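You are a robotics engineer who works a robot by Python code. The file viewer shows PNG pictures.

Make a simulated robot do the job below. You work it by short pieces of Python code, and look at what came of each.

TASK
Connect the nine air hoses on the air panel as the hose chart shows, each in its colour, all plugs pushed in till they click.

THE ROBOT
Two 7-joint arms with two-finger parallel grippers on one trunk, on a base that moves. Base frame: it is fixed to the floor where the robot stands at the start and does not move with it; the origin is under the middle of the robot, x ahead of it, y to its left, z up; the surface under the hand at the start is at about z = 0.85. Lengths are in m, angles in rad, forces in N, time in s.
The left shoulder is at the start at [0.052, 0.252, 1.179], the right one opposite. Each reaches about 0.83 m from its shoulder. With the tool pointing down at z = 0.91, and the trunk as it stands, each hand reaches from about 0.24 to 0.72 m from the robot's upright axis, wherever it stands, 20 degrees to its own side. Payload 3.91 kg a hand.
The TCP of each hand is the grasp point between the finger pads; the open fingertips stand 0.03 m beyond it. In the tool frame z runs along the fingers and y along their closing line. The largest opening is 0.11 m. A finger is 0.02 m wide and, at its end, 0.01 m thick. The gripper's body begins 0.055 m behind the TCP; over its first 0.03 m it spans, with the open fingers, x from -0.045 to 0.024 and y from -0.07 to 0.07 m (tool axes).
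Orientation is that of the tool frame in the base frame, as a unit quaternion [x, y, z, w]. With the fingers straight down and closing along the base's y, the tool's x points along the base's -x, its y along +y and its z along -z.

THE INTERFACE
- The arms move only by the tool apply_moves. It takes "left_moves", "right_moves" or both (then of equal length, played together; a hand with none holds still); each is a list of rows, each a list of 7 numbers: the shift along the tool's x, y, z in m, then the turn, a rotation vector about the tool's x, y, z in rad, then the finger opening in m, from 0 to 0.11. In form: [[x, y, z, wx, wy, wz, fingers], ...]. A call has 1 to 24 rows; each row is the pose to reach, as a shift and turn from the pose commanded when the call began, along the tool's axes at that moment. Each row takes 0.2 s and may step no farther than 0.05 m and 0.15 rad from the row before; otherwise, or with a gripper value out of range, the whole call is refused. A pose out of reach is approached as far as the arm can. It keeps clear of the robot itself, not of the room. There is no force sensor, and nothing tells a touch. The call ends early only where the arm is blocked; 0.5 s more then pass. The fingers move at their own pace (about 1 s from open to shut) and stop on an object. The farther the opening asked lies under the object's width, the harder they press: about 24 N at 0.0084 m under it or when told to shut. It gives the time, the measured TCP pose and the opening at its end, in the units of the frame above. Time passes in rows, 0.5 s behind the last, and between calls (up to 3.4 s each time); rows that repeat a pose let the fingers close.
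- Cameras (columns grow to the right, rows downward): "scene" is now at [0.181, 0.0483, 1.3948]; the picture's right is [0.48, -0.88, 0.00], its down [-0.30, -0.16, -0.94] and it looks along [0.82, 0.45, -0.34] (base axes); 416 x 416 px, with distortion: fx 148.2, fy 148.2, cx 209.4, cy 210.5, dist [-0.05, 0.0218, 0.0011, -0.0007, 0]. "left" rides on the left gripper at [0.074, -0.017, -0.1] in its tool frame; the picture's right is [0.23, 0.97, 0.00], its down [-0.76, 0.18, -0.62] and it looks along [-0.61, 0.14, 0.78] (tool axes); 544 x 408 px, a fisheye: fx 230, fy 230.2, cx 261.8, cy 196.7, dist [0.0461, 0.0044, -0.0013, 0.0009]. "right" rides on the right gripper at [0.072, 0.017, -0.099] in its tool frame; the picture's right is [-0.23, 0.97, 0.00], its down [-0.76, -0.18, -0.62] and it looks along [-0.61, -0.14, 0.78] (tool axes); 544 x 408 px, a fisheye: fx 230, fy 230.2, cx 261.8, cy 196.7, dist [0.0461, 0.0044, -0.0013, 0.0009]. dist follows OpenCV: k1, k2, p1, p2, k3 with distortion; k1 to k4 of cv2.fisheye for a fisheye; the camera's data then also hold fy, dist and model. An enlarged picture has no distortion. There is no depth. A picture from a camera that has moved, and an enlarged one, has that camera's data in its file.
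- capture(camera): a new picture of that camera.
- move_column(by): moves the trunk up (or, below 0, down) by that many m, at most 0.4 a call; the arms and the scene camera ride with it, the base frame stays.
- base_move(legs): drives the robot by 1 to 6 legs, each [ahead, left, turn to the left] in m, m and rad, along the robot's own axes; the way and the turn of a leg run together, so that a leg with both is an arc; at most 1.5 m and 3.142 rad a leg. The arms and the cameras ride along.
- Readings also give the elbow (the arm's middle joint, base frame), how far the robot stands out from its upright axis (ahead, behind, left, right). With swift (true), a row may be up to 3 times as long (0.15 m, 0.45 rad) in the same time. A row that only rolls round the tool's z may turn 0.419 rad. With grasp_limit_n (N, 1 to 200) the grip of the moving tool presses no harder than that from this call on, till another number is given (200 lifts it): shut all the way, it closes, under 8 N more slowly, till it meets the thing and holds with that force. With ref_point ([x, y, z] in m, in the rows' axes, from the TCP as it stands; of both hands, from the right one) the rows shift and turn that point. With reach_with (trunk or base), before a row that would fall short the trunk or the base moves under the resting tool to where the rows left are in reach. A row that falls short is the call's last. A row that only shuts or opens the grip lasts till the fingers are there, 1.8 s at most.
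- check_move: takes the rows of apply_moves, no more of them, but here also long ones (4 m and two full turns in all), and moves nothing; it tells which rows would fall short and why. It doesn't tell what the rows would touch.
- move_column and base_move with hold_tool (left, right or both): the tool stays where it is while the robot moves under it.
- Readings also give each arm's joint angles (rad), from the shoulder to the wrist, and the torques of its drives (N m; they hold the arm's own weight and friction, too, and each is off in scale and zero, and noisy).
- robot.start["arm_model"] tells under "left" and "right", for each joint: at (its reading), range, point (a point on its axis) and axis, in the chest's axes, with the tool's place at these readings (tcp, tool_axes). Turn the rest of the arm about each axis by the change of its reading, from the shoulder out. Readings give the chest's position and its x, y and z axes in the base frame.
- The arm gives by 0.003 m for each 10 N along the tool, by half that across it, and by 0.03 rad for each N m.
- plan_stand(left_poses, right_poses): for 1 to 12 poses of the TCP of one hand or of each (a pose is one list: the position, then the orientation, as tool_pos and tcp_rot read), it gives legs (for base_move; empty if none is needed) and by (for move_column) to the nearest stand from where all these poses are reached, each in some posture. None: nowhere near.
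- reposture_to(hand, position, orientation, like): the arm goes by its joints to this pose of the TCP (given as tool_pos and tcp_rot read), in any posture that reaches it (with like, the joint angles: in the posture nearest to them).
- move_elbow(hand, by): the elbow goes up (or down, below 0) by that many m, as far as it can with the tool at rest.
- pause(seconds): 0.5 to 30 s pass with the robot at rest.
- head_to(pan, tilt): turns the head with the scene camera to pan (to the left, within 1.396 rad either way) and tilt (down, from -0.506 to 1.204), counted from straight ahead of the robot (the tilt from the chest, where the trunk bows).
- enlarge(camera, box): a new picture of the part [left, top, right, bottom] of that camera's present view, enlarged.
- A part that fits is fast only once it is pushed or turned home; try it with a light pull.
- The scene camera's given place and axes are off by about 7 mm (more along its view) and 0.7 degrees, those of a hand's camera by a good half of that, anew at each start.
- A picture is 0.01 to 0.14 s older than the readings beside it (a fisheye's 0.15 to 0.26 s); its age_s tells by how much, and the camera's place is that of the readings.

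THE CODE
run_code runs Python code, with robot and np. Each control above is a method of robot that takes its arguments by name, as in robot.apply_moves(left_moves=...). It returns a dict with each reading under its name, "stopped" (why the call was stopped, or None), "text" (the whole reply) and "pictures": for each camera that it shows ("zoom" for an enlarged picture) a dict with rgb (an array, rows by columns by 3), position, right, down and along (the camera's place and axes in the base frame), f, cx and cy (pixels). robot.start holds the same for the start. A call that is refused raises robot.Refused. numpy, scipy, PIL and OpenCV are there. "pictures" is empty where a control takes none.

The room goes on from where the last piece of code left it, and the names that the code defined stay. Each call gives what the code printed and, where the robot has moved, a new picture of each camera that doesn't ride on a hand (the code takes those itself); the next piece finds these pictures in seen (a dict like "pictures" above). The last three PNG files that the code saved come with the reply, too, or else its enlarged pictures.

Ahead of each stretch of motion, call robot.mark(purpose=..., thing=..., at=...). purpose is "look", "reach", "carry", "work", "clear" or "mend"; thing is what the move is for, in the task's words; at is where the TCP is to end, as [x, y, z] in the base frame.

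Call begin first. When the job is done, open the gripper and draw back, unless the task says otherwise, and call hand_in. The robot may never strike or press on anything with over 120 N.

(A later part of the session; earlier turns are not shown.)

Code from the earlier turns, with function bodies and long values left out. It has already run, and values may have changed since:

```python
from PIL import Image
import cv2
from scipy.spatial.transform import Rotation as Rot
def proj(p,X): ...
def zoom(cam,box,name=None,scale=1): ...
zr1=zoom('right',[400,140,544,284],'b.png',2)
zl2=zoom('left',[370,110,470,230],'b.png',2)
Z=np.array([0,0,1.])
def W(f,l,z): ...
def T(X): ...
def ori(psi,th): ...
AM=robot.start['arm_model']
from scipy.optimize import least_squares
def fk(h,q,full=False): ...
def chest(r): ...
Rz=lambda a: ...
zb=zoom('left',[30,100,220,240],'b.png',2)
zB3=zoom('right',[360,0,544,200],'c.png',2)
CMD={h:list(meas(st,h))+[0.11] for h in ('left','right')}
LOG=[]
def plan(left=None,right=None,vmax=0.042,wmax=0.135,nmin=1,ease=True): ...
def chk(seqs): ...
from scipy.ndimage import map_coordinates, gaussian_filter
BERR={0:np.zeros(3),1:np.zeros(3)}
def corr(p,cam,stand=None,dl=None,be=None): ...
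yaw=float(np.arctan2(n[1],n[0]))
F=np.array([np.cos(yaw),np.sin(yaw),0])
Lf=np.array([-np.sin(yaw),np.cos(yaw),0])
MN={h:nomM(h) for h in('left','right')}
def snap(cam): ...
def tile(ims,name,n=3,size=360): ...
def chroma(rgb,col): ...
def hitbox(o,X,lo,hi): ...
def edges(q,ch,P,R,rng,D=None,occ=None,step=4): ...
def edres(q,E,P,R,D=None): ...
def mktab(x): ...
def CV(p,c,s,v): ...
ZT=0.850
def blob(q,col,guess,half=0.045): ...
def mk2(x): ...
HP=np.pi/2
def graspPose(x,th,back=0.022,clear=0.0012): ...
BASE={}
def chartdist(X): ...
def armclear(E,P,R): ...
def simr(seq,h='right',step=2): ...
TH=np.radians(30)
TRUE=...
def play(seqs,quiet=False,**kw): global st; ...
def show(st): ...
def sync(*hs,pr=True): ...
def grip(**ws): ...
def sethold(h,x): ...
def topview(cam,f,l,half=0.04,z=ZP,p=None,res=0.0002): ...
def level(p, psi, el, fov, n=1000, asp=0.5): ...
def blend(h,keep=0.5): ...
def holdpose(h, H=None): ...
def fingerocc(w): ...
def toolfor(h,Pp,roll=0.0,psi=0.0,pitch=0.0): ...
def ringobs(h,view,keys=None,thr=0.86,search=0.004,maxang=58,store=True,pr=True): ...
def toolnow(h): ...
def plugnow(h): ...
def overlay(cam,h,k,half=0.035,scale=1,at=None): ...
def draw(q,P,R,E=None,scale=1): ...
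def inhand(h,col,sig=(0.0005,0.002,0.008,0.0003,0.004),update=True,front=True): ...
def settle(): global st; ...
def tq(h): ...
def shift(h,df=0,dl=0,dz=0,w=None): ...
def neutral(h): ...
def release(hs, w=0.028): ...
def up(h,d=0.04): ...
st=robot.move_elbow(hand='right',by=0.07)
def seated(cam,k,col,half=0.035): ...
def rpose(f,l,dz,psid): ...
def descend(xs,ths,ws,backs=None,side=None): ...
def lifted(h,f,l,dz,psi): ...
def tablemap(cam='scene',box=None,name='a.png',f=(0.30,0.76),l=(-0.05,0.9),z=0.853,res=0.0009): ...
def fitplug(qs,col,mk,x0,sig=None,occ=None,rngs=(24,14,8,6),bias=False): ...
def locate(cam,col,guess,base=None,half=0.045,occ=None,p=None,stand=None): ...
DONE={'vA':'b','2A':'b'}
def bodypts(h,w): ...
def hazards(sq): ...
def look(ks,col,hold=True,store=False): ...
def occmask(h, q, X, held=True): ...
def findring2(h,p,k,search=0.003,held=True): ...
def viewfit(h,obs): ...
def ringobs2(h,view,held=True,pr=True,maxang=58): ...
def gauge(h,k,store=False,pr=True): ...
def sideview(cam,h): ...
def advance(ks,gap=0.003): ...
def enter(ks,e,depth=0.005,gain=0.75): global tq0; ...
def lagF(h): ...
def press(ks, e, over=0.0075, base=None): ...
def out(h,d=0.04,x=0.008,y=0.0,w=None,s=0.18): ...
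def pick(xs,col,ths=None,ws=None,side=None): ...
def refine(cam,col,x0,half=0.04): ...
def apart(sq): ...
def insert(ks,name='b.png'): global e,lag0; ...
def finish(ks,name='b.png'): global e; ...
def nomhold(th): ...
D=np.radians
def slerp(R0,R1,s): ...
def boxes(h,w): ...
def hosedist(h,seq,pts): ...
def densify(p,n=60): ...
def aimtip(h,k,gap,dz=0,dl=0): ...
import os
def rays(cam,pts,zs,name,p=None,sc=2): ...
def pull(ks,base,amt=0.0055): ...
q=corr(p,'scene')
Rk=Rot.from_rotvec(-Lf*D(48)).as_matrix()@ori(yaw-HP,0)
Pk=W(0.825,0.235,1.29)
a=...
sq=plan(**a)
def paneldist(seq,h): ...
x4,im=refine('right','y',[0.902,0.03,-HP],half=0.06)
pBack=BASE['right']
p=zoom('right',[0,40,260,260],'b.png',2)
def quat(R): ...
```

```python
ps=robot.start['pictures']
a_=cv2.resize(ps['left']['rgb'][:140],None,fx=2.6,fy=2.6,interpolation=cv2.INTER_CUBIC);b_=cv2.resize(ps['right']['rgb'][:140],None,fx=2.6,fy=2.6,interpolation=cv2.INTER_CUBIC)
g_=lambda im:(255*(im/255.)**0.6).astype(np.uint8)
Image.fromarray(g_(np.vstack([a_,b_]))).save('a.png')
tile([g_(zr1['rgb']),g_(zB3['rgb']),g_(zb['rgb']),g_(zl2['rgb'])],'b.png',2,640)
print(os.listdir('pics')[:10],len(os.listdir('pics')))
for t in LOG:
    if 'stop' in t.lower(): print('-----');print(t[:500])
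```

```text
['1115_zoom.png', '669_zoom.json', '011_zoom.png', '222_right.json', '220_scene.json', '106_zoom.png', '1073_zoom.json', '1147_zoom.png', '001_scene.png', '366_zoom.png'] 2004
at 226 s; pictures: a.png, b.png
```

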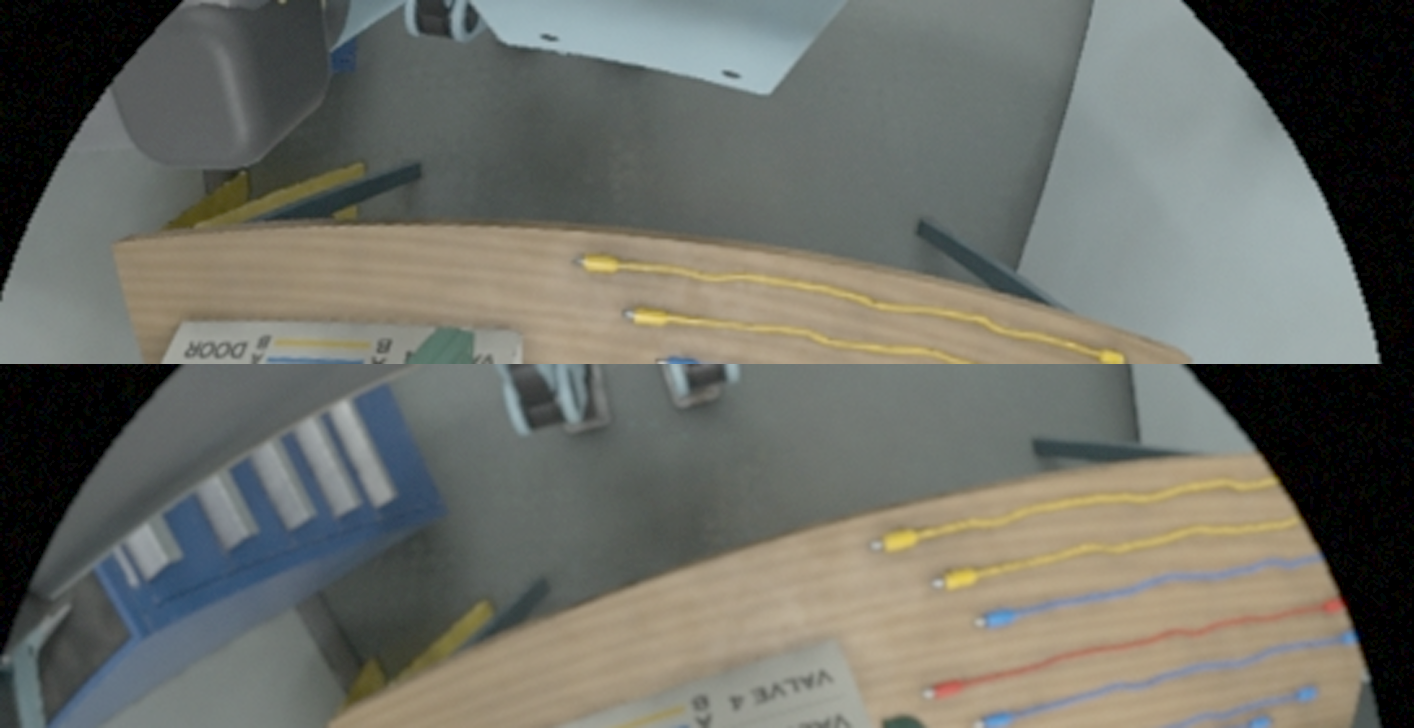

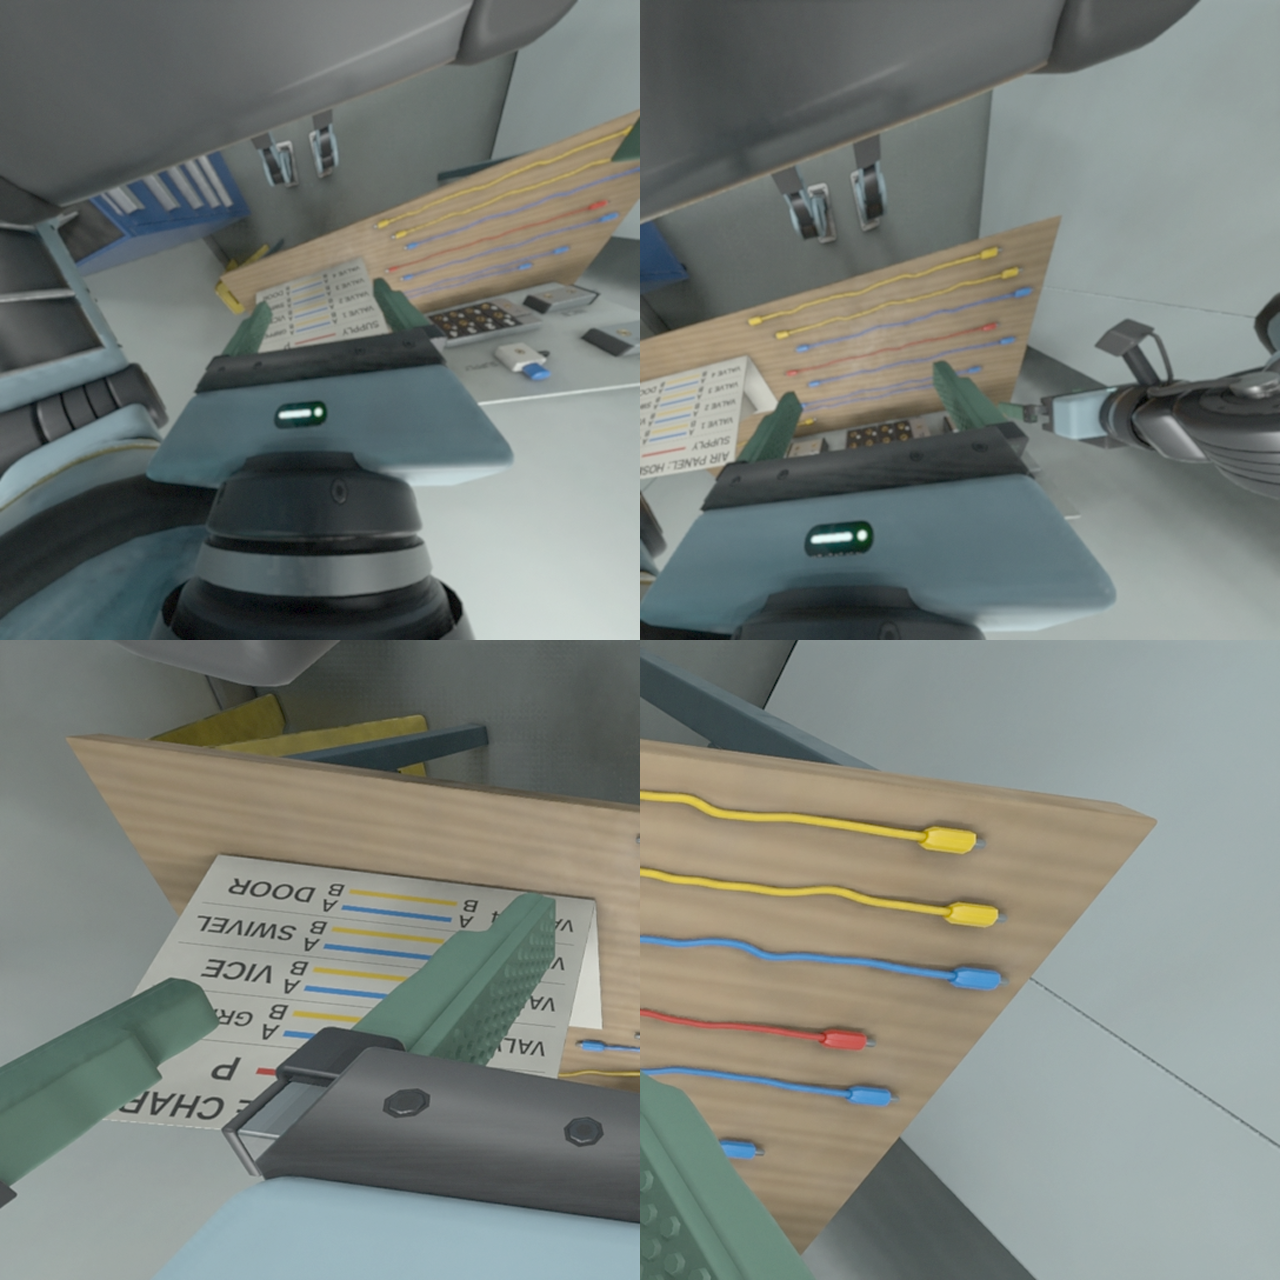

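```python
def planemap(p,cam,stand,z,f,l,res):
    q=corr(p,cam,stand);ls=np.arange(l[1],l[0],-res);fs=np.arange(f[1],f[0],-res);A,B=np.meshgrid(ls,fs)
    X_=A.reshape(-1,1)*Lf+B.reshape(-1,1)*F+Z*z;uv=proj(q,X_);H,Wd=p['rgb'].shape[:2];o=np.zeros((len(X_),3))
    vis=(uv[:,0]>=0)&(uv[:,0]<Wd-1)&(uv[:,1]>=0)&(uv[:,1]<H-1)&((X_-q['position'])@q['along']>0.02)
    for c in range(3): o[vis,c]=map_coordinates(p['rgb'][:,:,c].astype(float),[uv[vis,1],uv[vis,0]],order=1)
    im=np.ascontiguousarray((255*(o/255)**0.7).reshape(A.shape+(3,)).astype(np.uint8))
    for v in np.arange(np.ceil(l[0]*5)/5,l[1],0.2): j=int((l[1]-v)/res);cv2.line(im,(j,0),(j,10),(255,0,0),1);cv2.putText(im,'%.1f'%v,(j-12,24),0,0.45,(255,0,0),1)
    for v in np.arange(np.ceil(f[0]*10)/10,f[1],0.1): j=int((f[1]-v)/res);cv2.line(im,(0,j),(10,j),(255,0,0),1);cv2.putText(im,'%.1f'%v,(12,j+4),0,0.45,(255,0,0),1)
    return im
ims=[planemap(ps[c],c,0,0.0,(-0.3,1.1),(-1.6,1.3),0.0025) for c in ('left','right')]
Image.fromarray(np.vstack(ims)).save('a.png');print(BERR)
c=proj(corr(pBack,'right'),W(0.93,0.2,0.85));p=zoom('right',[c[0]-60,c[1]-60,c[0]+60,c[1]+60]);q=corr(p,'right');im=np.ascontiguousarray((255*(p['rgb']/255.)**0.6).astype(np.uint8))
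for f_ in (0.92,0.93,0.94,0.95,0.96,0.98,1.0):
    uv=proj(q,W(f_,0.2,0.85));cv2.circle(im,tuple(uv.astype(int)),2,(255,0,0),-1);cv2.putText(im,'%.2f'%f_,tuple(uv.astype(int)),0,0.35,(255,0,0),1)
Image.fromarray(im).resize((1088,1088)).save('b.png')
```

```text
{0: array([-0.0014,  0.0014,  0.0002]), 1: array([0., 0., 0.])}
at 226 s; pictures: a.png, b.png
```

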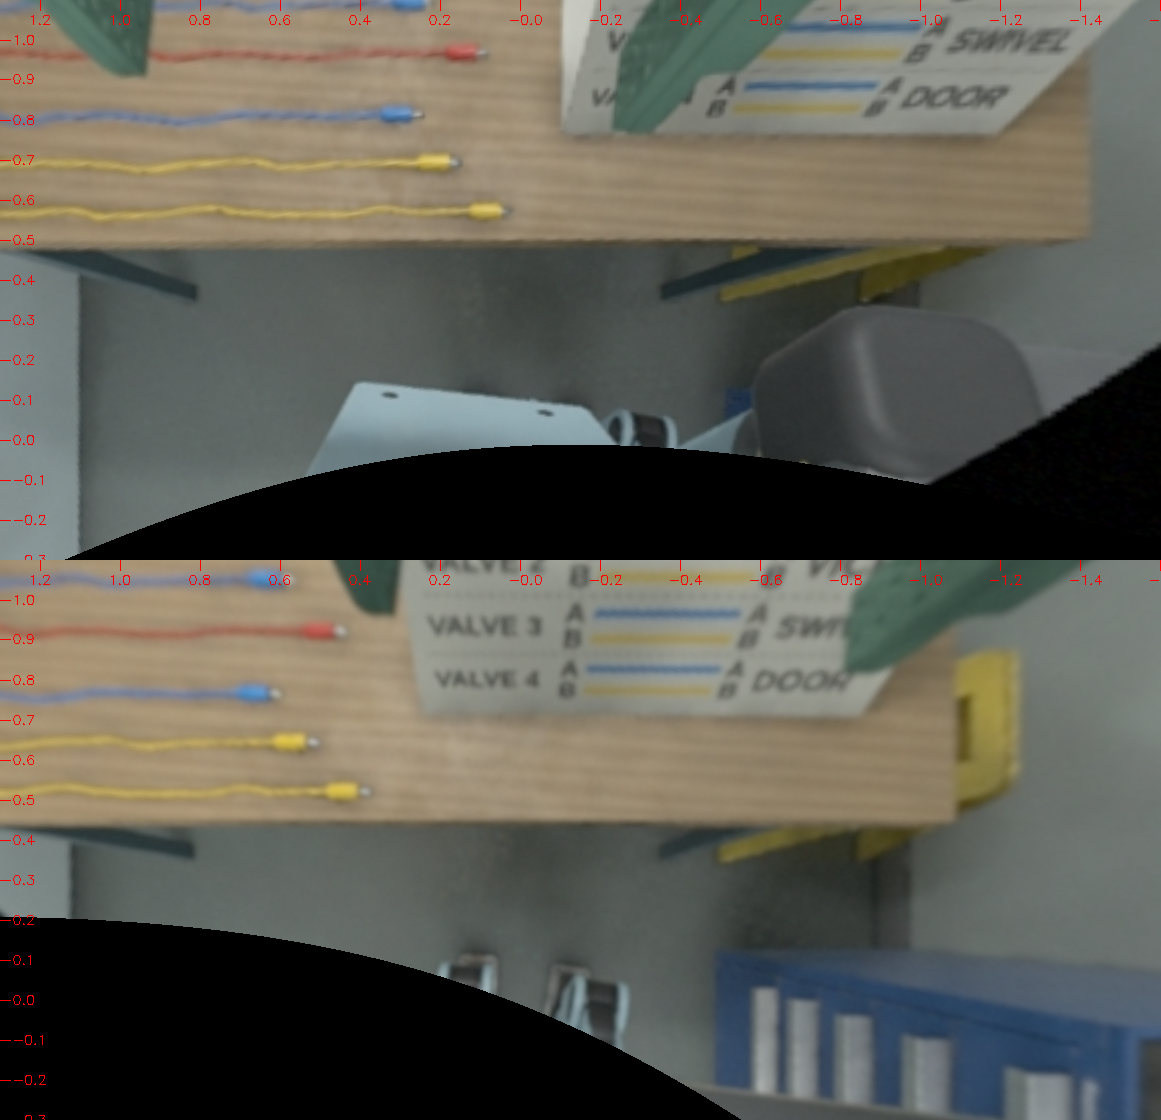

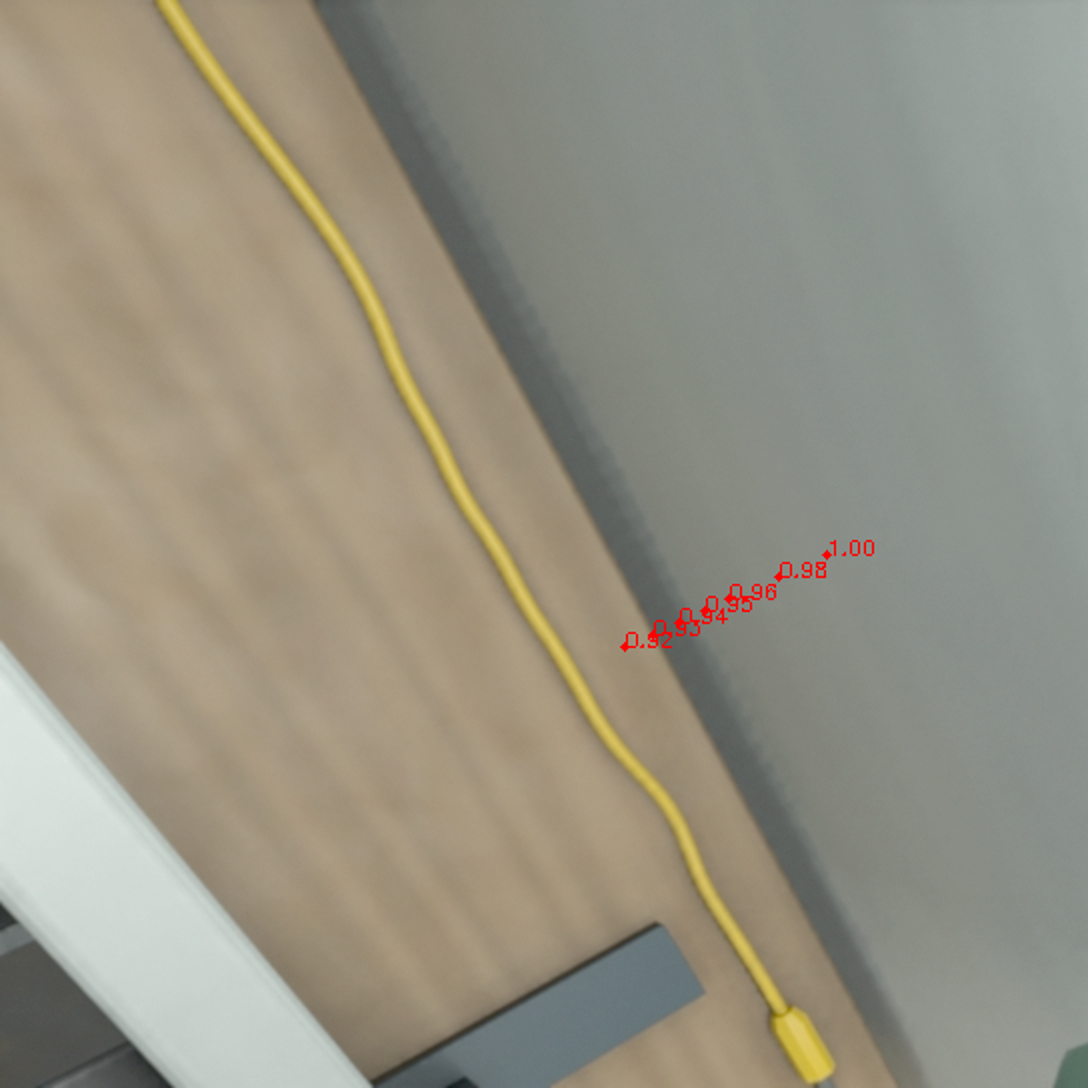

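```python
b=snap('scene');p=zoom('scene',[300,170,416,286]);q=corr(p,'scene');im=p['rgb'].astype(float);im=np.ascontiguousarray(np.clip((im-60)*1.8,0,255).astype(np.uint8))
for f_ in (0.94,0.96,0.98,1.0,1.05,1.1):
    uv=proj(q,np.array([W(f_,-0.90,1.12),W(f_,-0.90,1.06)]));cv2.line(im,tuple(uv[0].astype(int)),tuple(uv[1].astype(int)),(255,0,0),1);cv2.putText(im,'%.2f'%f_,tuple(uv[0].astype(int)-[10,int(f_*1000)%50]),0,0.35,(255,0,0),1)
Image.fromarray(im).resize((832,832)).save('a.png')
import json,glob
fs=sorted(glob.glob('pics/*_right.json'),key=lambda s:int(s.split('/')[1].split('_')[0]))
def loadpic(j):
    d=json.load(open(j));d={k:(np.array(v) if isinstance(v,list) else v) for k,v in d.items()};d['rgb']=np.array(Image.open(j[:-4]+'png').convert('RGB'));return d
print(json.load(open(fs[-1])))
for j in fs[-32:]:
    d=loadpic(j);print(j,T(d['position']).round(3) if 'position' in d else d.keys())
```

```text
{'position': [0.7207, 0.3958, 1.3701], 'right': [0.6708, -0.1446, 0.7273], 'down': [-0.4881, -0.8245, 0.2863], 'along': [0.5582, -0.5471, -0.6237], 'f': 230.0, 'cx': 261.8, 'cy': 196.7, 'fy': 230.2, 'dist': [0.0461, 0.0044, -0.0013, 0.0009], 'model': 'fisheye', 'age_s': 0.219}
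pics/747_right.json [0.397 0.363 0.977]
pics/764_right.json [0.4   0.362 0.931]
pics/773_right.json [0.542 0.198 1.013]
pics/790_right.json [0.555 0.195 1.012]
pics/796_right.json [0.561 0.195 1.012]
pics/801_right.json [0.571 0.196 1.013]
pics/806_right.json [0.567 0.194 1.011]
pics/828_right.json [0.35  0.311 0.974]
pics/897_right.json [0.351 0.311 0.975]
pics/930_right.json [0.354 0.314 0.93 ]
pics/938_right.json [0.541 0.184 1.192]
pics/964_right.json [0.554 0.186 1.192]
pics/975_right.json [0.561 0.185 1.192]
pics/986_right.json [0.571 0.185 1.195]
pics/998_right.json [0.567 0.186 1.191]
pics/1014_right.json [0.442 0.399 0.976]
pics/1024_right.json [0.445 0.4   0.931]
pics/1032_right.json [0.541 0.24  1.194]
pics/1049_right.json [0.553 0.239 1.194]
pics/1061_right.json [0.56  0.24  1.194]
pics/1072_right.json [0.57  0.24  1.197]
pics/1083_right.json [0.569 0.24  1.193]
pics/1118_right.json [0.567 0.239 1.194]
pics/1125_right.json [0.508 0.336 0.976]
pics/1135_right.json [0.507 0.336 0.931]
pics/1144_right.json [0.54  0.448 1.199]
pics/1164_right.json [0.553 0.447 1.2  ]
pics/1176_right.json [0.56  0.448 1.197]
pics/1188_right.json [0.571 0.448 1.2  ]
pics/1200_right.json [0.569 0.447 1.196]
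pics/1218_right.json [0.762 0.309 1.37 ]
pics/1219_right.json [0.762 0.309 1.37 ]
at 226 s; pictures: a.png
```

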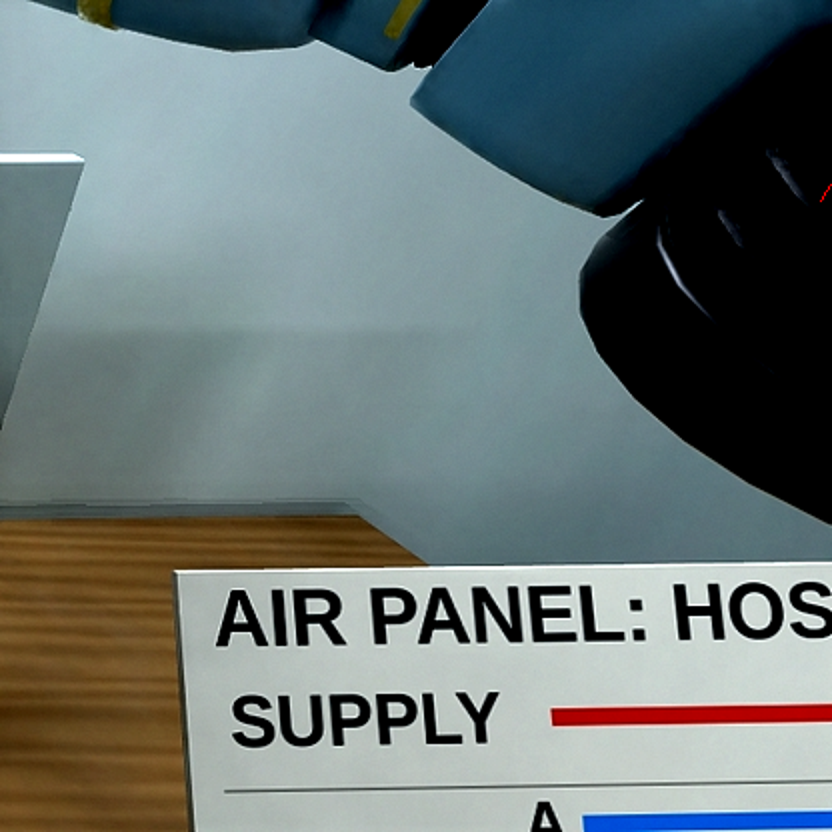

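```python
ims=[]
for j in ('pics/938_right.json','pics/1083_right.json','pics/1125_right.json','pics/1219_right.json'):
    d=loadpic(j);q=corr(d,'right');fs_=np.arange(0.6,1.4,0.0016);zs_=np.arange(1.6,0.4,-0.0024);A,B=np.meshgrid(fs_,zs_)
    X_=A.reshape(-1,1)*F+B.reshape(-1,1)*Z+Lf*(-0.895);uv=proj(q,X_);o=np.stack([map_coordinates(d['rgb'][:,:,c].astype(float),[uv[:,1],uv[:,0]],order=1) for c in range(3)],1)
    im=np.ascontiguousarray(np.clip((o.reshape(A.shape+(3,))-50)*1.8,0,255).astype(np.uint8))
    for v in np.arange(0.7,1.4,0.1): j_=int((v-0.6)/0.0016);cv2.line(im,(j_,0),(j_,10),(255,0,0),1);cv2.putText(im,'%.1f'%v,(j_-12,24),0,0.45,(255,0,0),1)
    ims.append(im)
tile(ims,'a.png',2,500)
```

```text
at 226 s; pictures: a.png
```

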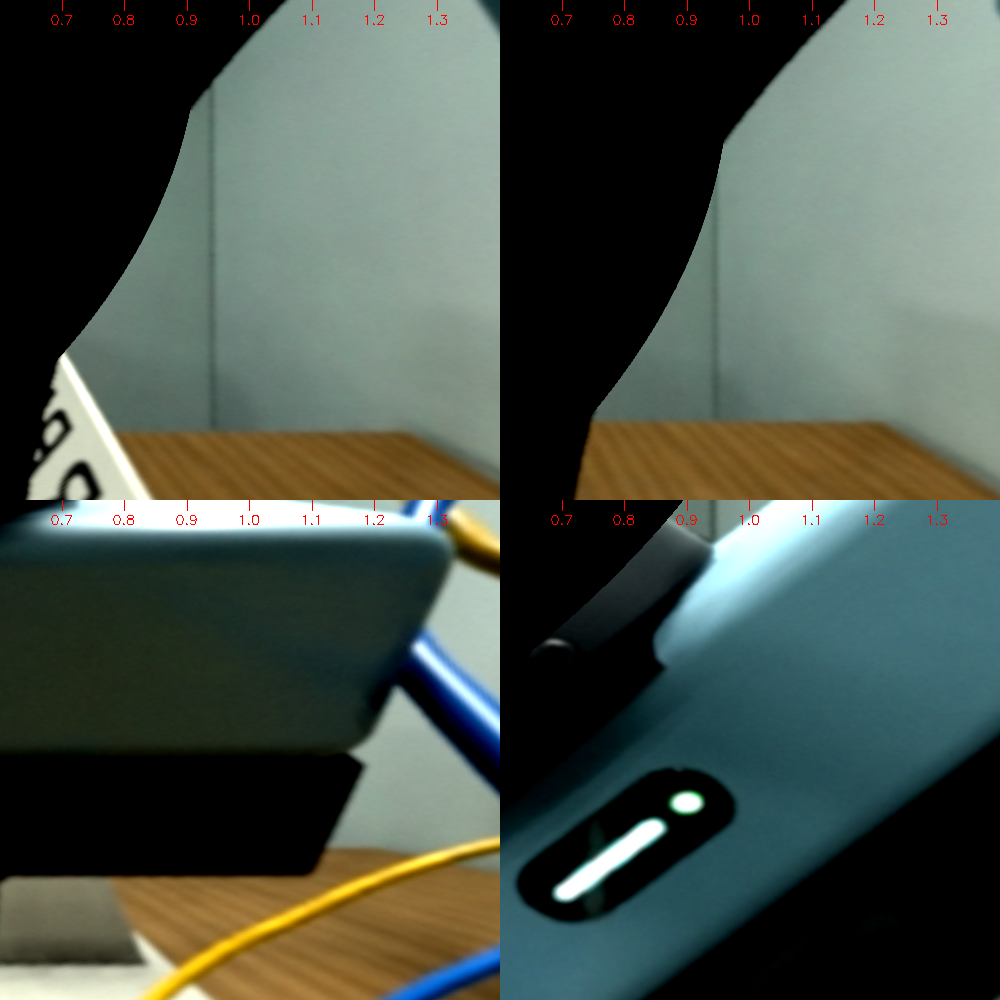

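```python
from scipy.optimize import minimize
cp0,cR0=chest(st);bx=st['robot x, y, heading'];cprel=Rz(-bx[2])@(cp0-np.array([bx[0],bx[1],0]));cRrel=Rz(-bx[2])@cR0;print(cprel)
def chestat(f,l,hd): return W(f,l,0)+Rz(yaw+hd)@cprel,Rz(yaw+hd)@cRrel
def TT(X_): X_=np.atleast_2d(X_);return np.c_[X_@F,X_@Lf,X_[:,2]]
def boxd(t,lo,hi): return np.linalg.norm(np.maximum(np.maximum(np.array(lo)-t,t-np.array(hi)),0),axis=1)
def chartd(t):
    a_=np.array([0.41,0.85]);b_=np.array([0.565,1.116]);p=t[:,[0,2]];s=np.clip((p-a_)@(b_-a_)/((b_-a_)@(b_-a_)),0,1)
    d=np.hypot(np.linalg.norm(p-a_-s[:,None]*(b_-a_),axis=1),np.maximum(0,np.maximum(t[:,1]-0.11,-0.31-t[:,1])))
    return np.minimum(d,boxd(t,[0.5,-0.25,0.85],[0.61,0.04,1.05]))
def paneld(t): return np.minimum(boxd(t,[0.746,0.057,0.85],[0.762,0.79,1.22]),np.minimum(boxd(t,[0.708,0.09,0.9],[0.75,0.78,1.16]),boxd(t,[0.76,0.085,0.85],[0.80,0.122,1.2])))
def armpts(h,q,cp,cR):
    P,R,pts=fk(h,q,True);pts=[cp+cR@p for p in pts];P=cp+cR@P;R=cR@R;S_,E,Wr=pts[1],pts[3],P-R[:,2]*0.19
    X_=[S_+(E-S_)*s for s in np.linspace(0.3,0.85,6)]+[E]+[E+(Wr-E)*s for s in np.linspace(0.15,0.7,7)]+[E+(Wr-E)*0.85,Wr,Wr+R[:,2]*0.055]
    return np.array(X_),np.array([0.055]*6+[0.068]+[0.058]*7+[0.045,0.055,0.042]),P,R
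def clear(h,q,cp,cR,w=0.032):
    X_,r,P,R=armpts(h,q,cp,cR);t=TT(X_);tb=TT(P+bodypts(h,w)@R.T)
    return dict(chart=min((chartd(t)-r).min(),chartd(tb).min()),panel=min((paneld(t)-r).min(),paneld(tb).min()),wall=min((0.94-t[:,0]-r).min(),(0.94-tb[:,0]).min()),table=tb[:,2].min()-0.85)
def pinch(psi,th,flip,c=(0.903,0.05)):
    R=ori(yaw+psi+np.pi,-th) if flip else ori(yaw+psi,th);sx=-0.01 if flip else 0.01
    d=np.array([np.cos(yaw+psi),np.sin(yaw+psi),0]);corner=W(c[0],c[1],ZT+0.0015)-d*0.004
    return corner-R@np.array([sx,0,0.03]),R
def bestq(h,P,R,cp,cR,q0,up=1.0):
    rg=np.array(AM[h]['range']);Pc=cR.T@(P-cp);Rc=cR.T@R
    def res(q):
        p,r,pts=fk(h,q,True);return np.r_[(p-Pc),0.2*Rot.from_matrix(r@Rc.T).as_rotvec(),0.01*up*((cp+cR@pts[3])[2]-1.5)]
    s=least_squares(res,np.clip(q0,rg[:,0]+.12,rg[:,1]-.12),bounds=(rg[:,0]+.1,rg[:,1]-.1));return s.x,np.linalg.norm(s.fun[:6])
for stand in ((0.21,0.18,0),(0.21,0.24,0),(0.15,0.18,D(20)),(0.17,0.2,D(15)),(0.12,0.16,D(35))):
  cp,cR=chestat(*stand)
  for psi,th,flip in ((50,42,1),(55,40,1),(50,42,0)):
    P,R=pinch(D(psi),D(th),flip);q,e_=bestq('right',P,R,cp,cR,np.array([2.2,0.2,-2.2,1.0,-1.7,0.6,0.5 if flip else -2.5]))
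    print(np.round(stand,2),psi,th,flip,q.round(2),round(e_,4),T(armpts('right',q,cp,cR)[0][6]).round(3),{k:round(v*1000) for k,v in clear('right',q,cp,cR).items()})
```

```text
[ 0.0334 -0.0006  1.1888]
[0.21 0.18 0.  ] 50 42 1 [ 2.09  0.34 -2.47  1.14 -0.12  0.3  -1.11] 0.0 [ 0.582 -0.166  1.201] {'chart': 18, 'panel': 45, 'wall': 9, 'table': 2}
[0.21 0.18 0.  ] 55 40 1 [ 2.07  0.32 -2.47  1.06 -0.11  0.42 -1.17] 0.0 [ 0.584 -0.158  1.196] {'chart': 15, 'panel': 48, 'wall': 7, 'table': 2}
[0.21 0.18 0.  ] 50 42 0 [ 2.06  0.43 -2.33  1.32 -1.57  0.15 -2.9 ] 0.0308 [ 0.574 -0.191  1.194] {'chart': 7, 'panel': 25, 'wall': 19, 'table': -1}
[0.21 0.24 0.  ] 50 42 1 [ 2.09  0.45 -2.47  1.13 -0.07  0.37 -1.25] 0.0 [ 0.57  -0.14   1.198] {'chart': 11, 'panel': 45, 'wall': 9, 'table': 2}
[0.21 0.24 0.  ] 55 40 1 [ 2.07  0.42 -2.47  1.04 -0.08  0.49 -1.29] 0.0 [ 0.574 -0.132  1.194] {'chart': 10, 'panel': 48, 'wall': 7, 'table': 2}
[0.21 0.24 0.  ] 50 42 0 [ 2.13  0.5  -2.46  1.37 -1.57  0.05 -2.9 ] 0.0401 [ 0.563 -0.155  1.21 ] {'chart': 8, 'panel': 19, 'wall': 21, 'table': -2}
[0.15 0.18 0.35] 50 42 1 [ 2.14  0.83 -2.47  1.28 -0.38  0.26 -0.97] 0.0 [ 0.589 -0.177  1.202] {'chart': 21, 'panel': 45, 'wall': 9, 'table': 2}
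[0.15 0.18 0.35] 55 40 1 [ 2.13  0.8  -2.47  1.21 -0.31  0.38 -1.09] 0.0 [ 0.592 -0.169  1.201] {'chart': 21, 'panel': 48, 'wall': 7, 'table': 2}
[0.15 0.18 0.35] 50 42 0 [ 2.16  0.86 -2.47  1.43 -1.6   0.11 -2.9 ] 0.0275 [ 0.584 -0.186  1.206] {'chart': 21, 'panel': 27, 'wall': 17, 'table': -1}
[0.17 0.2  0.26] 50 42 1 [ 2.13  0.75 -2.47  1.28 -0.32  0.27 -1.03] 0.0 [ 0.588 -0.172  1.204] {'chart': 23, 'panel': 45, 'wall': 9, 'table': 2}
[0.17 0.2  0.26] 55 40 1 [ 2.12  0.73 -2.47  1.21 -0.27  0.39 -1.14] 0.0 [ 0.591 -0.164  1.202] {'chart': 22, 'panel': 48, 'wall': 7, 'table': 2}
[0.17 0.2  0.26] 50 42 0 [ 2.16  0.78 -2.47  1.44 -1.6   0.1  -2.9 ] 0.0289 [ 0.583 -0.181  1.208] {'chart': 21, 'panel': 26, 'wall': 17, 'table': -1}
[0.12 0.16 0.61] 50 42 1 [ 2.22  1.23 -2.47  1.39 -0.79  0.28 -0.69] 0.0 [ 0.591 -0.194  1.192] {'chart': 13, 'panel': 45, 'wall': 8, 'table': 2}
[0.12 0.16 0.61] 55 40 1 [ 2.21  1.2  -2.47  1.33 -0.62  0.37 -0.9 ] 0.0 [ 0.596 -0.186  1.194] {'chart': 15, 'panel': 48, 'wall': 7, 'table': 2}
[0.12 0.16 0.61] 50 42 0 [ 2.23  1.25 -2.47  1.52 -1.72  0.19 -2.9 ] 0.0252 [ 0.586 -0.201  1.192] {'chart': 11, 'panel': 28, 'wall': 15, 'table': -2}
at 226 s; pictures: none, as the robot has not moved
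```

```python
def chestat(f,l,hd,up=0.0):
    Q=Rz(yaw+hd);return W(f,l,up)+Q@cprel,Q@Rot.from_rotvec([0,-up*1.7,0]).as_matrix()@cRrel
for stand in ((0.21,0.2,D(10),0),(0.19,0.2,D(15),0.06),(0.21,0.2,D(15),0.06),(0.25,0.2,D(0),0),(0.25,0.2,D(0),0.06),(0.22,0.22,D(20),0.0),(0.22,0.22,D(20),0.06)):
  cp,cR=chestat(*stand)
  for psi,th,flip in ((50,42,1),(45,30,0),(50,36,0)):
    P,R=pinch(D(psi),D(th),flip);q,e_=bestq('right',P,R,cp,cR,np.array([2.2,0.4,-2.2,1.0,-0.2,0.4,-1 if flip else 2.0]))
    print(np.round(stand,2),psi,th,flip,q.round(2),round(e_,4),T(armpts('right',q,cp,cR)[0][6]).round(3),{k:round(v*1000) for k,v in clear('right',q,cp,cR).items()})
```

```text
[0.21 0.2  0.17 0.  ] 50 42 1 [ 2.16  0.69 -2.47  1.39 -0.44  0.2  -0.91] 0.0 [ 0.603 -0.187  1.212] {'chart': 35, 'panel': 45, 'wall': 9, 'table': 2}
[0.21 0.2  0.17 0.  ] 45 30 0 [ 2.19  0.59 -2.47  1.33 -0.96  0.4   2.89] 0.0 [ 0.614 -0.158  1.225] {'chart': 47, 'panel': 42, 'wall': 5, 'table': 2}
[0.21 0.2  0.17 0.  ] 50 36 0 [ 2.17  0.64 -2.47  1.35 -0.7   0.31  2.53] 0.0 [ 0.609 -0.173  1.218] {'chart': 42, 'panel': 44, 'wall': 7, 'table': 2}
[0.19 0.2  0.26 0.06] 50 42 1 [ 1.9   0.74 -2.47  1.27  0.04  0.18 -1.42] 0.0 [ 0.611 -0.166  1.233] {'chart': 56, 'panel': 45, 'wall': 9, 'table': 2}
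[0.19 0.2  0.26 0.06] 45 30 0 [ 1.94  0.65 -2.47  1.23 -0.87  0.32  2.76] 0.0 [ 0.622 -0.14   1.245] {'chart': 73, 'panel': 42, 'wall': 5, 'table': 2}
[0.19 0.2  0.26 0.06] 50 36 0 [ 1.92  0.7  -2.47  1.23 -0.46  0.25  2.25] 0.0 [ 0.617 -0.154  1.239] {'chart': 65, 'panel': 44, 'wall': 7, 'table': 2}
[0.21 0.2  0.26 0.06] 50 42 1 [ 1.92  0.78 -2.47  1.37 -0.04  0.12 -1.37] 0.0 [ 0.625 -0.18   1.238] {'chart': 67, 'panel': 45, 'wall': 9, 'table': 2}
[0.21 0.2  0.26 0.06] 45 30 0 [ 1.97  0.7  -2.47  1.33 -1.03  0.3   2.9 ] 0.0021 [ 0.636 -0.154  1.25 ] {'chart': 78, 'panel': 43, 'wall': 4, 'table': 1}
[0.21 0.2  0.26 0.06] 50 36 0 [ 1.95  0.74 -2.47  1.34 -0.68  0.2   2.44] 0.0 [ 0.631 -0.168  1.244] {'chart': 74, 'panel': 44, 'wall': 7, 'table': 2}
[0.25 0.2  0.   0.  ] 50 42 1 [ 2.15  0.46 -2.47  1.37 -0.29  0.18 -1.  ] 0.0 [ 0.607 -0.185  1.217] {'chart': 41, 'panel': 45, 'wall': 9, 'table': 2}
[0.25 0.2  0.   0.  ] 45 30 0 [ 2.18  0.37 -2.47  1.31 -0.87  0.37  2.86] 0.0 [ 0.616 -0.155  1.23 ] {'chart': 51, 'panel': 42, 'wall': 5, 'table': 2}
[0.25 0.2  0.   0.  ] 50 36 0 [ 2.16  0.42 -2.47  1.33 -0.6   0.29  2.48] 0.0 [ 0.612 -0.171  1.223] {'chart': 46, 'panel': 44, 'wall': 7, 'table': 2}
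[0.25 0.2  0.   0.06] 50 42 1 [ 1.9   0.42 -2.47  1.25  0.09  0.17 -1.42] 0.0 [ 0.615 -0.171  1.234] {'chart': 59, 'panel': 45, 'wall': 9, 'table': 2}
[0.25 0.2  0.   0.06] 45 30 0 [ 1.93  0.33 -2.47  1.2  -0.83  0.31  2.78] 0.0 [ 0.624 -0.143  1.246] {'chart': 75, 'panel': 42, 'wall': 5, 'table': 2}
[0.25 0.2  0.   0.06] 50 36 0 [ 1.92  0.38 -2.47  1.21 -0.43  0.24  2.28] 0.0 [ 0.62  -0.158  1.24 ] {'chart': 67, 'panel': 44, 'wall': 7, 'table': 2}
[0.22 0.22 0.35 0.  ] 50 42 1 [ 2.23  1.09 -2.47  1.61 -1.1   0.2  -0.41] 0.0 [ 0.613 -0.211  1.205] {'chart': 30, 'panel': 45, 'wall': 9, 'table': 2}
[0.22 0.22 0.35 0.  ] 45 30 0 [ 2.26  0.99 -2.47  1.52 -1.14  0.43  2.9 ] 0.0127 [ 0.632 -0.183  1.218] {'chart': 38, 'panel': 50, 'wall': -3, 'table': 0}
[0.22 0.22 0.35 0.  ] 50 36 0 [ 2.25  1.04 -2.47  1.59 -1.2   0.32  2.87] 0.0 [ 0.621 -0.199  1.213] {'chart': 34, 'panel': 44, 'wall': 7, 'table': 2}
[0.22 0.22 0.35 0.06] 50 42 1 [ 1.95  1.   -2.47  1.5  -0.32  0.09 -1.19] 0.0 [ 0.632 -0.187  1.239] {'chart': 69, 'panel': 45, 'wall': 9, 'table': 2}
[0.22 0.22 0.35 0.06] 45 30 0 [ 2.    0.92 -2.47  1.45 -1.13  0.3   2.9 ] 0.0078 [ 0.647 -0.164  1.251] {'chart': 78, 'panel': 47, 'wall': 0, 'table': 0}
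[0.22 0.22 0.35 0.06] 50 36 0 [ 1.98  0.97 -2.47  1.48 -0.98  0.19  2.65] 0.0 [ 0.639 -0.177  1.246] {'chart': 74, 'panel': 44, 'wall': 7, 'table': 2}
at 226 s; pictures: none, as the robot has not moved
```

```python
def qwith(h,P,R,cp,cR,q0,q3):
    rg=np.array(AM[h]['range']);Pc=cR.T@(P-cp);Rc=cR.T@R
    def res(q):
        p,r=fk(h,q);return np.r_[(p-Pc),0.2*Rot.from_matrix(r@Rc.T).as_rotvec(),0.01*(q[2]-q3)]
    s=least_squares(res,np.clip(q0,rg[:,0]+.03,rg[:,1]-.03),bounds=(rg[:,0]+.02,rg[:,1]-.02));return s.x,np.linalg.norm(s.fun[:6])
for stand in ((0.19,0.2,D(15),0.06),(0.19,0.26,D(18),0.06),(0.19,0.32,D(22),0.06),(0.20,0.26,D(15),0.065)):
  cp,cR=chestat(*stand)
  for psi,th in ((55,42),(58,46),(62,50)):
    P,R=pinch(D(psi),D(th),1)
    for q3 in (-2.45,-2.1):
        q,e_=qwith('right',P,R,cp,cR,np.array([2.2,0.4,-2.2,1.0,-0.2,0.4,-1]),q3)
        print(np.round(stand,2),psi,th,q.round(2),round(e_,4),T(armpts('right',q,cp,cR)[0][6]).round(3),{k:round(v*1000) for k,v in clear('right',q,cp,cR,0.03).items()})
```

```text
[0.19 0.2  0.26 0.06] 55 42 [ 1.88  0.73 -2.45  1.21  0.05  0.29 -1.5 ] 0.0 [ 0.612 -0.164  1.228] {'chart': 53, 'panel': 48, 'wall': 9, 'table': 2}
[0.19 0.2  0.26 0.06] 55 42 [ 1.72  0.83 -2.1   1.21 -0.66  0.34 -0.99] 0.0 [ 0.596 -0.189  1.196] {'chart': 18, 'panel': 48, 'wall': 9, 'table': 2}
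[0.19 0.2  0.26 0.06] 58 46 [ 1.85  0.74 -2.45  1.17  0.31  0.36 -1.8 ] 0.0 [ 0.61  -0.167  1.22 ] {'chart': 46, 'panel': 52, 'wall': 9, 'table': 2}
[0.19 0.2  0.26 0.06] 58 46 [ 1.69  0.84 -2.1   1.17 -0.34  0.36 -1.35] 0.0 [ 0.594 -0.192  1.19 ] {'chart': 11, 'panel': 52, 'wall': 9, 'table': 2}
[0.19 0.2  0.26 0.06] 62 50 [ 1.82  0.74 -2.45  1.1   0.46  0.48 -1.99] 0.0 [ 0.609 -0.167  1.21 ] {'chart': 36, 'panel': 59, 'wall': 9, 'table': 2}
[0.19 0.2  0.26 0.06] 62 50 [ 1.66  0.83 -2.1   1.1  -0.07  0.45 -1.66] 0.0 [ 0.593 -0.19   1.182] {'chart': 4, 'panel': 59, 'wall': 9, 'table': 2}
[0.19 0.26 0.31 0.06] 55 42 [ 1.89  0.92 -2.45  1.22  0.03  0.37 -1.59] 0.0 [ 0.602 -0.139  1.228] {'chart': 49, 'panel': 48, 'wall': 9, 'table': 2}
[0.19 0.26 0.31 0.06] 55 42 [ 1.71  1.01 -2.1   1.22 -0.51  0.4  -1.21] 0.0 [ 0.586 -0.159  1.2  ] {'chart': 18, 'panel': 48, 'wall': 9, 'table': 2}
[0.19 0.26 0.31 0.06] 58 46 [ 1.86  0.93 -2.45  1.18  0.25  0.45 -1.84] 0.0 [ 0.601 -0.14   1.221] {'chart': 43, 'panel': 52, 'wall': 9, 'table': 2}
[0.19 0.26 0.31 0.06] 58 46 [ 1.68  1.01 -2.1   1.18 -0.24  0.45 -1.52] 0.0 [ 0.584 -0.16   1.194] {'chart': 13, 'panel': 52, 'wall': 9, 'table': 2}
[0.19 0.26 0.31 0.06] 62 50 [ 1.81  0.91 -2.45  1.1   0.39  0.58 -2.01] 0.0 [ 0.602 -0.137  1.211] {'chart': 34, 'panel': 59, 'wall': 9, 'table': 2}
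[0.19 0.26 0.31 0.06] 62 50 [ 1.65  0.99 -2.1   1.1  -0.03  0.55 -1.76] 0.0 [ 0.586 -0.156  1.186] {'chart': 5, 'panel': 59, 'wall': 9, 'table': 2}
[0.19 0.32 0.38 0.06] 55 42 [ 1.89  1.13 -2.45  1.2   0.01  0.47 -1.67] 0.0 [ 0.592 -0.105  1.226] {'chart': 42, 'panel': 48, 'wall': 9, 'table': 2}
[0.19 0.32 0.38 0.06] 55 42 [ 1.69  1.2  -2.1   1.2  -0.36  0.49 -1.43] 0.0 [ 0.577 -0.12   1.204] {'chart': 20, 'panel': 48, 'wall': 9, 'table': 2}
[0.19 0.32 0.38 0.06] 58 46 [ 1.85  1.12 -2.45  1.14  0.21  0.56 -1.88] 0.0 [ 0.593 -0.103  1.219] {'chart': 37, 'panel': 52, 'wall': 9, 'table': 2}
[0.19 0.32 0.38 0.06] 58 46 [ 1.65  1.19 -2.1   1.14 -0.14  0.56 -1.67] 0.0 [ 0.578 -0.118  1.198] {'chart': 15, 'panel': 52, 'wall': 9, 'table': 2}
[0.19 0.32 0.38 0.06] 62 50 [ 1.79  1.09 -2.45  1.05  0.35  0.7  -2.04] 0.0 [ 0.597 -0.097  1.209] {'chart': 30, 'panel': 59, 'wall': 9, 'table': 2}
[0.19 0.32 0.38 0.06] 62 50 [ 1.61  1.16 -2.1   1.05  0.03  0.68 -1.87] 0.0 [ 0.582 -0.112  1.19 ] {'chart': 8, 'panel': 59, 'wall': 9, 'table': 2}
[0.2  0.26 0.26 0.06] 55 42 [ 1.86  0.85 -2.45  1.21  0.07  0.36 -1.61] 0.0 [ 0.604 -0.139  1.23 ] {'chart': 51, 'panel': 48, 'wall': 9, 'table': 2}
[0.2  0.26 0.26 0.06] 55 42 [ 1.69  0.94 -2.1   1.21 -0.51  0.39 -1.21] 0.0 [ 0.587 -0.161  1.201] {'chart': 19, 'panel': 48, 'wall': 9, 'table': 2}
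[0.2  0.26 0.26 0.06] 58 46 [ 1.83  0.85 -2.45  1.16  0.28  0.44 -1.86] 0.0 [ 0.603 -0.14   1.222] {'chart': 45, 'panel': 52, 'wall': 9, 'table': 2}
[0.2  0.26 0.26 0.06] 58 46 [ 1.67  0.94 -2.1   1.16 -0.24  0.44 -1.52] 0.0 [ 0.585 -0.161  1.195] {'chart': 13, 'panel': 52, 'wall': 9, 'table': 2}
[0.2  0.26 0.26 0.06] 62 50 [ 1.79  0.84 -2.45  1.08  0.41  0.58 -2.02] 0.0 [ 0.603 -0.137  1.212] {'chart': 35, 'panel': 59, 'wall': 9, 'table': 2}
[0.2  0.26 0.26 0.06] 62 50 [ 1.63  0.92 -2.1   1.08 -0.03  0.55 -1.76] 0.0 [ 0.586 -0.157  1.187] {'chart': 6, 'panel': 59, 'wall': 9, 'table': 2}
at 226 s; pictures: none, as the robot has not moved
```

```python
HOME=list(st['robot x, y, heading'])
def leg(xy,hd):
    b=st['robot x, y, heading'];d=(Rz(-b[2])@np.array([xy[0]-b[0],xy[1]-b[1],0]))[:2];t=hd-b[2]
    A=np.eye(2) if abs(t)<1e-4 else np.array([[np.sin(t),-(1-np.cos(t))],[1-np.cos(t),np.sin(t)]])/t
    return [float(v) for v in np.r_[np.linalg.solve(A,d),t]]
def resync():
    settle();sync()
    for h in ('left','right'): TRUE[h]=[CMD[h][0].copy(),CMD[h][1].copy()]
Pg,Rg=pinch(D(55),D(42),1)
robot.mark(purpose='reach',thing='yellow hose behind the air panel',at=Pg.tolist())
st=robot.move_column(by=0.06);show(st);print(st['chest position'],st['chest axes'],st['trunk travel left (down, up)'],st['stands out'])
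lg=leg(W(0.19,0.29,0),yaw+D(20));print(lg)
```

```text
t 227.8 stopped: None
left tcp [0.5799 0.6403 1.1144] w 0.0238 elbow [0.351 0.893 1.264] q [ 1.82  0.78 -1.54  1.95 -2.    1.55 -1.36] 
right tcp [0.8146 0.2375 1.3686] w 0.024 elbow [0.39  0.195 1.374] q [ 2.14  0.04 -1.52  0.3  -1.73  1.12 -1.3 ] {'elbow': np.float64(0.322), 'fore': np.float64(0.319), 'hand': np.float64(0.377)}
[0.0125, 0.4361, 1.2508] [[0.9779, 0.0966, -0.1852], [-0.0983, 0.9952, 0.0002], [0.1843, 0.018, 0.9827]] [-0.501, 0.013] [0.788, 0.28, 0.529, 0.312]
[0.09759526370084616, -0.16225049565423721, 0.36724885777124705]
at 228 s; pictures: scene
```

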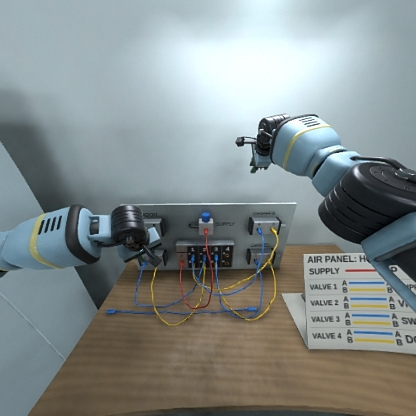

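```python
robot.mark(purpose='look',thing='gap between the robot and the table',at=list(st['right_tool_pos']))
st=robot.head_to(pan=0.0,tilt=1.2);settle();p=snap('scene');print(T(p['position']),T(p['along']))
Image.fromarray(g_(p['rgb'])).resize((1040,1040),Image.LANCZOS).save('a.png')
cp0,cR0=chest(st);bx=st['robot x, y, heading'];cprel=Rz(-bx[2])@(cp0-np.array([bx[0],bx[1],0]));cRrel=Rz(-bx[2])@cR0;print(cprel)
for stand in ((0.19,0.29,D(20)),(0.17,0.25,D(30)),(0.15,0.22,D(40)),(0.21,0.26,D(20)),(0.19,0.25,D(30))):
  cp,cR=chestat(*stand)
  for psi,th in ((55,42),(50,38)):
    P,R=pinch(D(psi),D(th),1)
    for q3 in (-2.45,-2.1):
        q,e_=qwith('right',P,R,cp,cR,np.array([2.2,0.4,-2.2,1.0,-0.2,0.4,-1]),q3)
        print(np.round(stand,2),psi,th,q.round(2),round(e_,4),T(armpts('right',q,cp,cR)[0][6]).round(3),{k:round(v*1000) for k,v in clear('right',q,cp,cR,0.03).items()})
```

```text
[0.1564 0.4305 1.3968] [ 0.3634 -0.0069 -0.9316]
[-0.0038 -0.0005  1.2526]
[0.19 0.29 0.35] 55 42 [ 1.72  0.9  -2.45  1.01  0.14  0.51 -1.66] 0.0 [ 0.584 -0.099  1.218] {'chart': 33, 'panel': 48, 'wall': 9, 'table': 2}
[0.19 0.29 0.35] 55 42 [ 1.57  0.97 -2.1   1.01 -0.31  0.52 -1.4 ] 0.0 [ 0.57  -0.118  1.195] {'chart': 10, 'panel': 48, 'wall': 9, 'table': 2}
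[0.19 0.29 0.35] 50 38 [ 1.76  0.9  -2.45  1.07 -0.09  0.41 -1.37] 0.0 [ 0.585 -0.1    1.227] {'chart': 40, 'panel': 45, 'wall': 6, 'table': 2}
[0.19 0.29 0.35] 50 38 [ 1.6   0.98 -2.1   1.07 -0.58  0.46 -1.07] 0.0 [ 0.571 -0.119  1.202] {'chart': 16, 'panel': 45, 'wall': 6, 'table': 2}
[0.17 0.25 0.52] 55 42 [ 1.76  1.11 -2.45  1.16  0.09  0.4  -1.63] 0.0 [ 0.598 -0.128  1.227] {'chart': 46, 'panel': 48, 'wall': 9, 'table': 2}
[0.17 0.25 0.52] 55 42 [ 1.57  1.18 -2.1   1.16 -0.34  0.42 -1.34] 0.0 [ 0.585 -0.145  1.206] {'chart': 24, 'panel': 48, 'wall': 9, 'table': 2}
[0.17 0.25 0.52] 50 38 [ 1.8   1.11 -2.45  1.21 -0.24  0.31 -1.24] 0.0 [ 0.599 -0.128  1.234] {'chart': 52, 'panel': 45, 'wall': 6, 'table': 2}
[0.17 0.25 0.52] 50 38 [ 1.6   1.18 -2.1   1.21 -0.7   0.37 -0.93] 0.0 [ 0.586 -0.145  1.211] {'chart': 29, 'panel': 45, 'wall': 6, 'table': 2}
[0.15 0.22 0.7 ] 55 42 [ 1.79  1.33 -2.45  1.24  0.01  0.35 -1.58] 0.0 [ 0.605 -0.143  1.23 ] {'chart': 52, 'panel': 48, 'wall': 9, 'table': 2}
[0.15 0.22 0.7 ] 55 42 [ 1.54  1.37 -2.1   1.24 -0.3   0.36 -1.36] 0.0 [ 0.596 -0.155  1.215] {'chart': 36, 'panel': 48, 'wall': 9, 'table': 2}
[0.15 0.22 0.7 ] 50 38 [ 1.84  1.33 -2.45  1.29 -0.42  0.28 -1.1 ] 0.0 [ 0.605 -0.144  1.234] {'chart': 56, 'panel': 45, 'wall': 6, 'table': 2}
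[0.15 0.22 0.7 ] 50 38 [ 1.58  1.38 -2.1   1.29 -0.73  0.32 -0.88] 0.0 [ 0.597 -0.155  1.219] {'chart': 40, 'panel': 45, 'wall': 6, 'table': 2}
[0.21 0.26 0.35] 55 42 [ 1.77  0.92 -2.45  1.18  0.09  0.37 -1.62] 0.0 [ 0.602 -0.136  1.229] {'chart': 49, 'panel': 48, 'wall': 9, 'table': 2}
[0.21 0.26 0.35] 55 42 [ 1.59  1.   -2.1   1.18 -0.46  0.4  -1.25] 0.0 [ 0.586 -0.156  1.202] {'chart': 20, 'panel': 48, 'wall': 9, 'table': 2}
[0.21 0.26 0.35] 50 38 [ 1.8   0.91 -2.45  1.23 -0.25  0.29 -1.22] 0.0 [ 0.603 -0.134  1.236] {'chart': 56, 'panel': 45, 'wall': 6, 'table': 2}
[0.21 0.26 0.35] 50 38 [ 1.62  1.   -2.1   1.23 -0.81  0.37 -0.83] 0.0 [ 0.587 -0.155  1.207] {'chart': 26, 'panel': 45, 'wall': 6, 'table': 2}
[0.19 0.25 0.52] 55 42 [ 1.8   1.17 -2.45  1.27  0.01  0.34 -1.6 ] 0.0 [ 0.608 -0.145  1.232] {'chart': 55, 'panel': 48, 'wall': 9, 'table': 2}
[0.19 0.25 0.52] 55 42 [ 1.58  1.23 -2.1   1.27 -0.43  0.36 -1.28] 0.0 [ 0.595 -0.161  1.211] {'chart': 31, 'panel': 48, 'wall': 9, 'table': 2}
[0.19 0.25 0.52] 50 38 [ 1.83  1.17 -2.45  1.32 -0.4   0.26 -1.12] 0.0 [ 0.609 -0.144  1.237] {'chart': 60, 'panel': 45, 'wall': 6, 'table': 2}
[0.19 0.25 0.52] 50 38 [ 1.61  1.23 -2.1   1.32 -0.85  0.33 -0.8 ] 0.0 [ 0.596 -0.16   1.215] {'chart': 35, 'panel': 45, 'wall': 6, 'table': 2}
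at 230 s; pictures: scene, a.png
```

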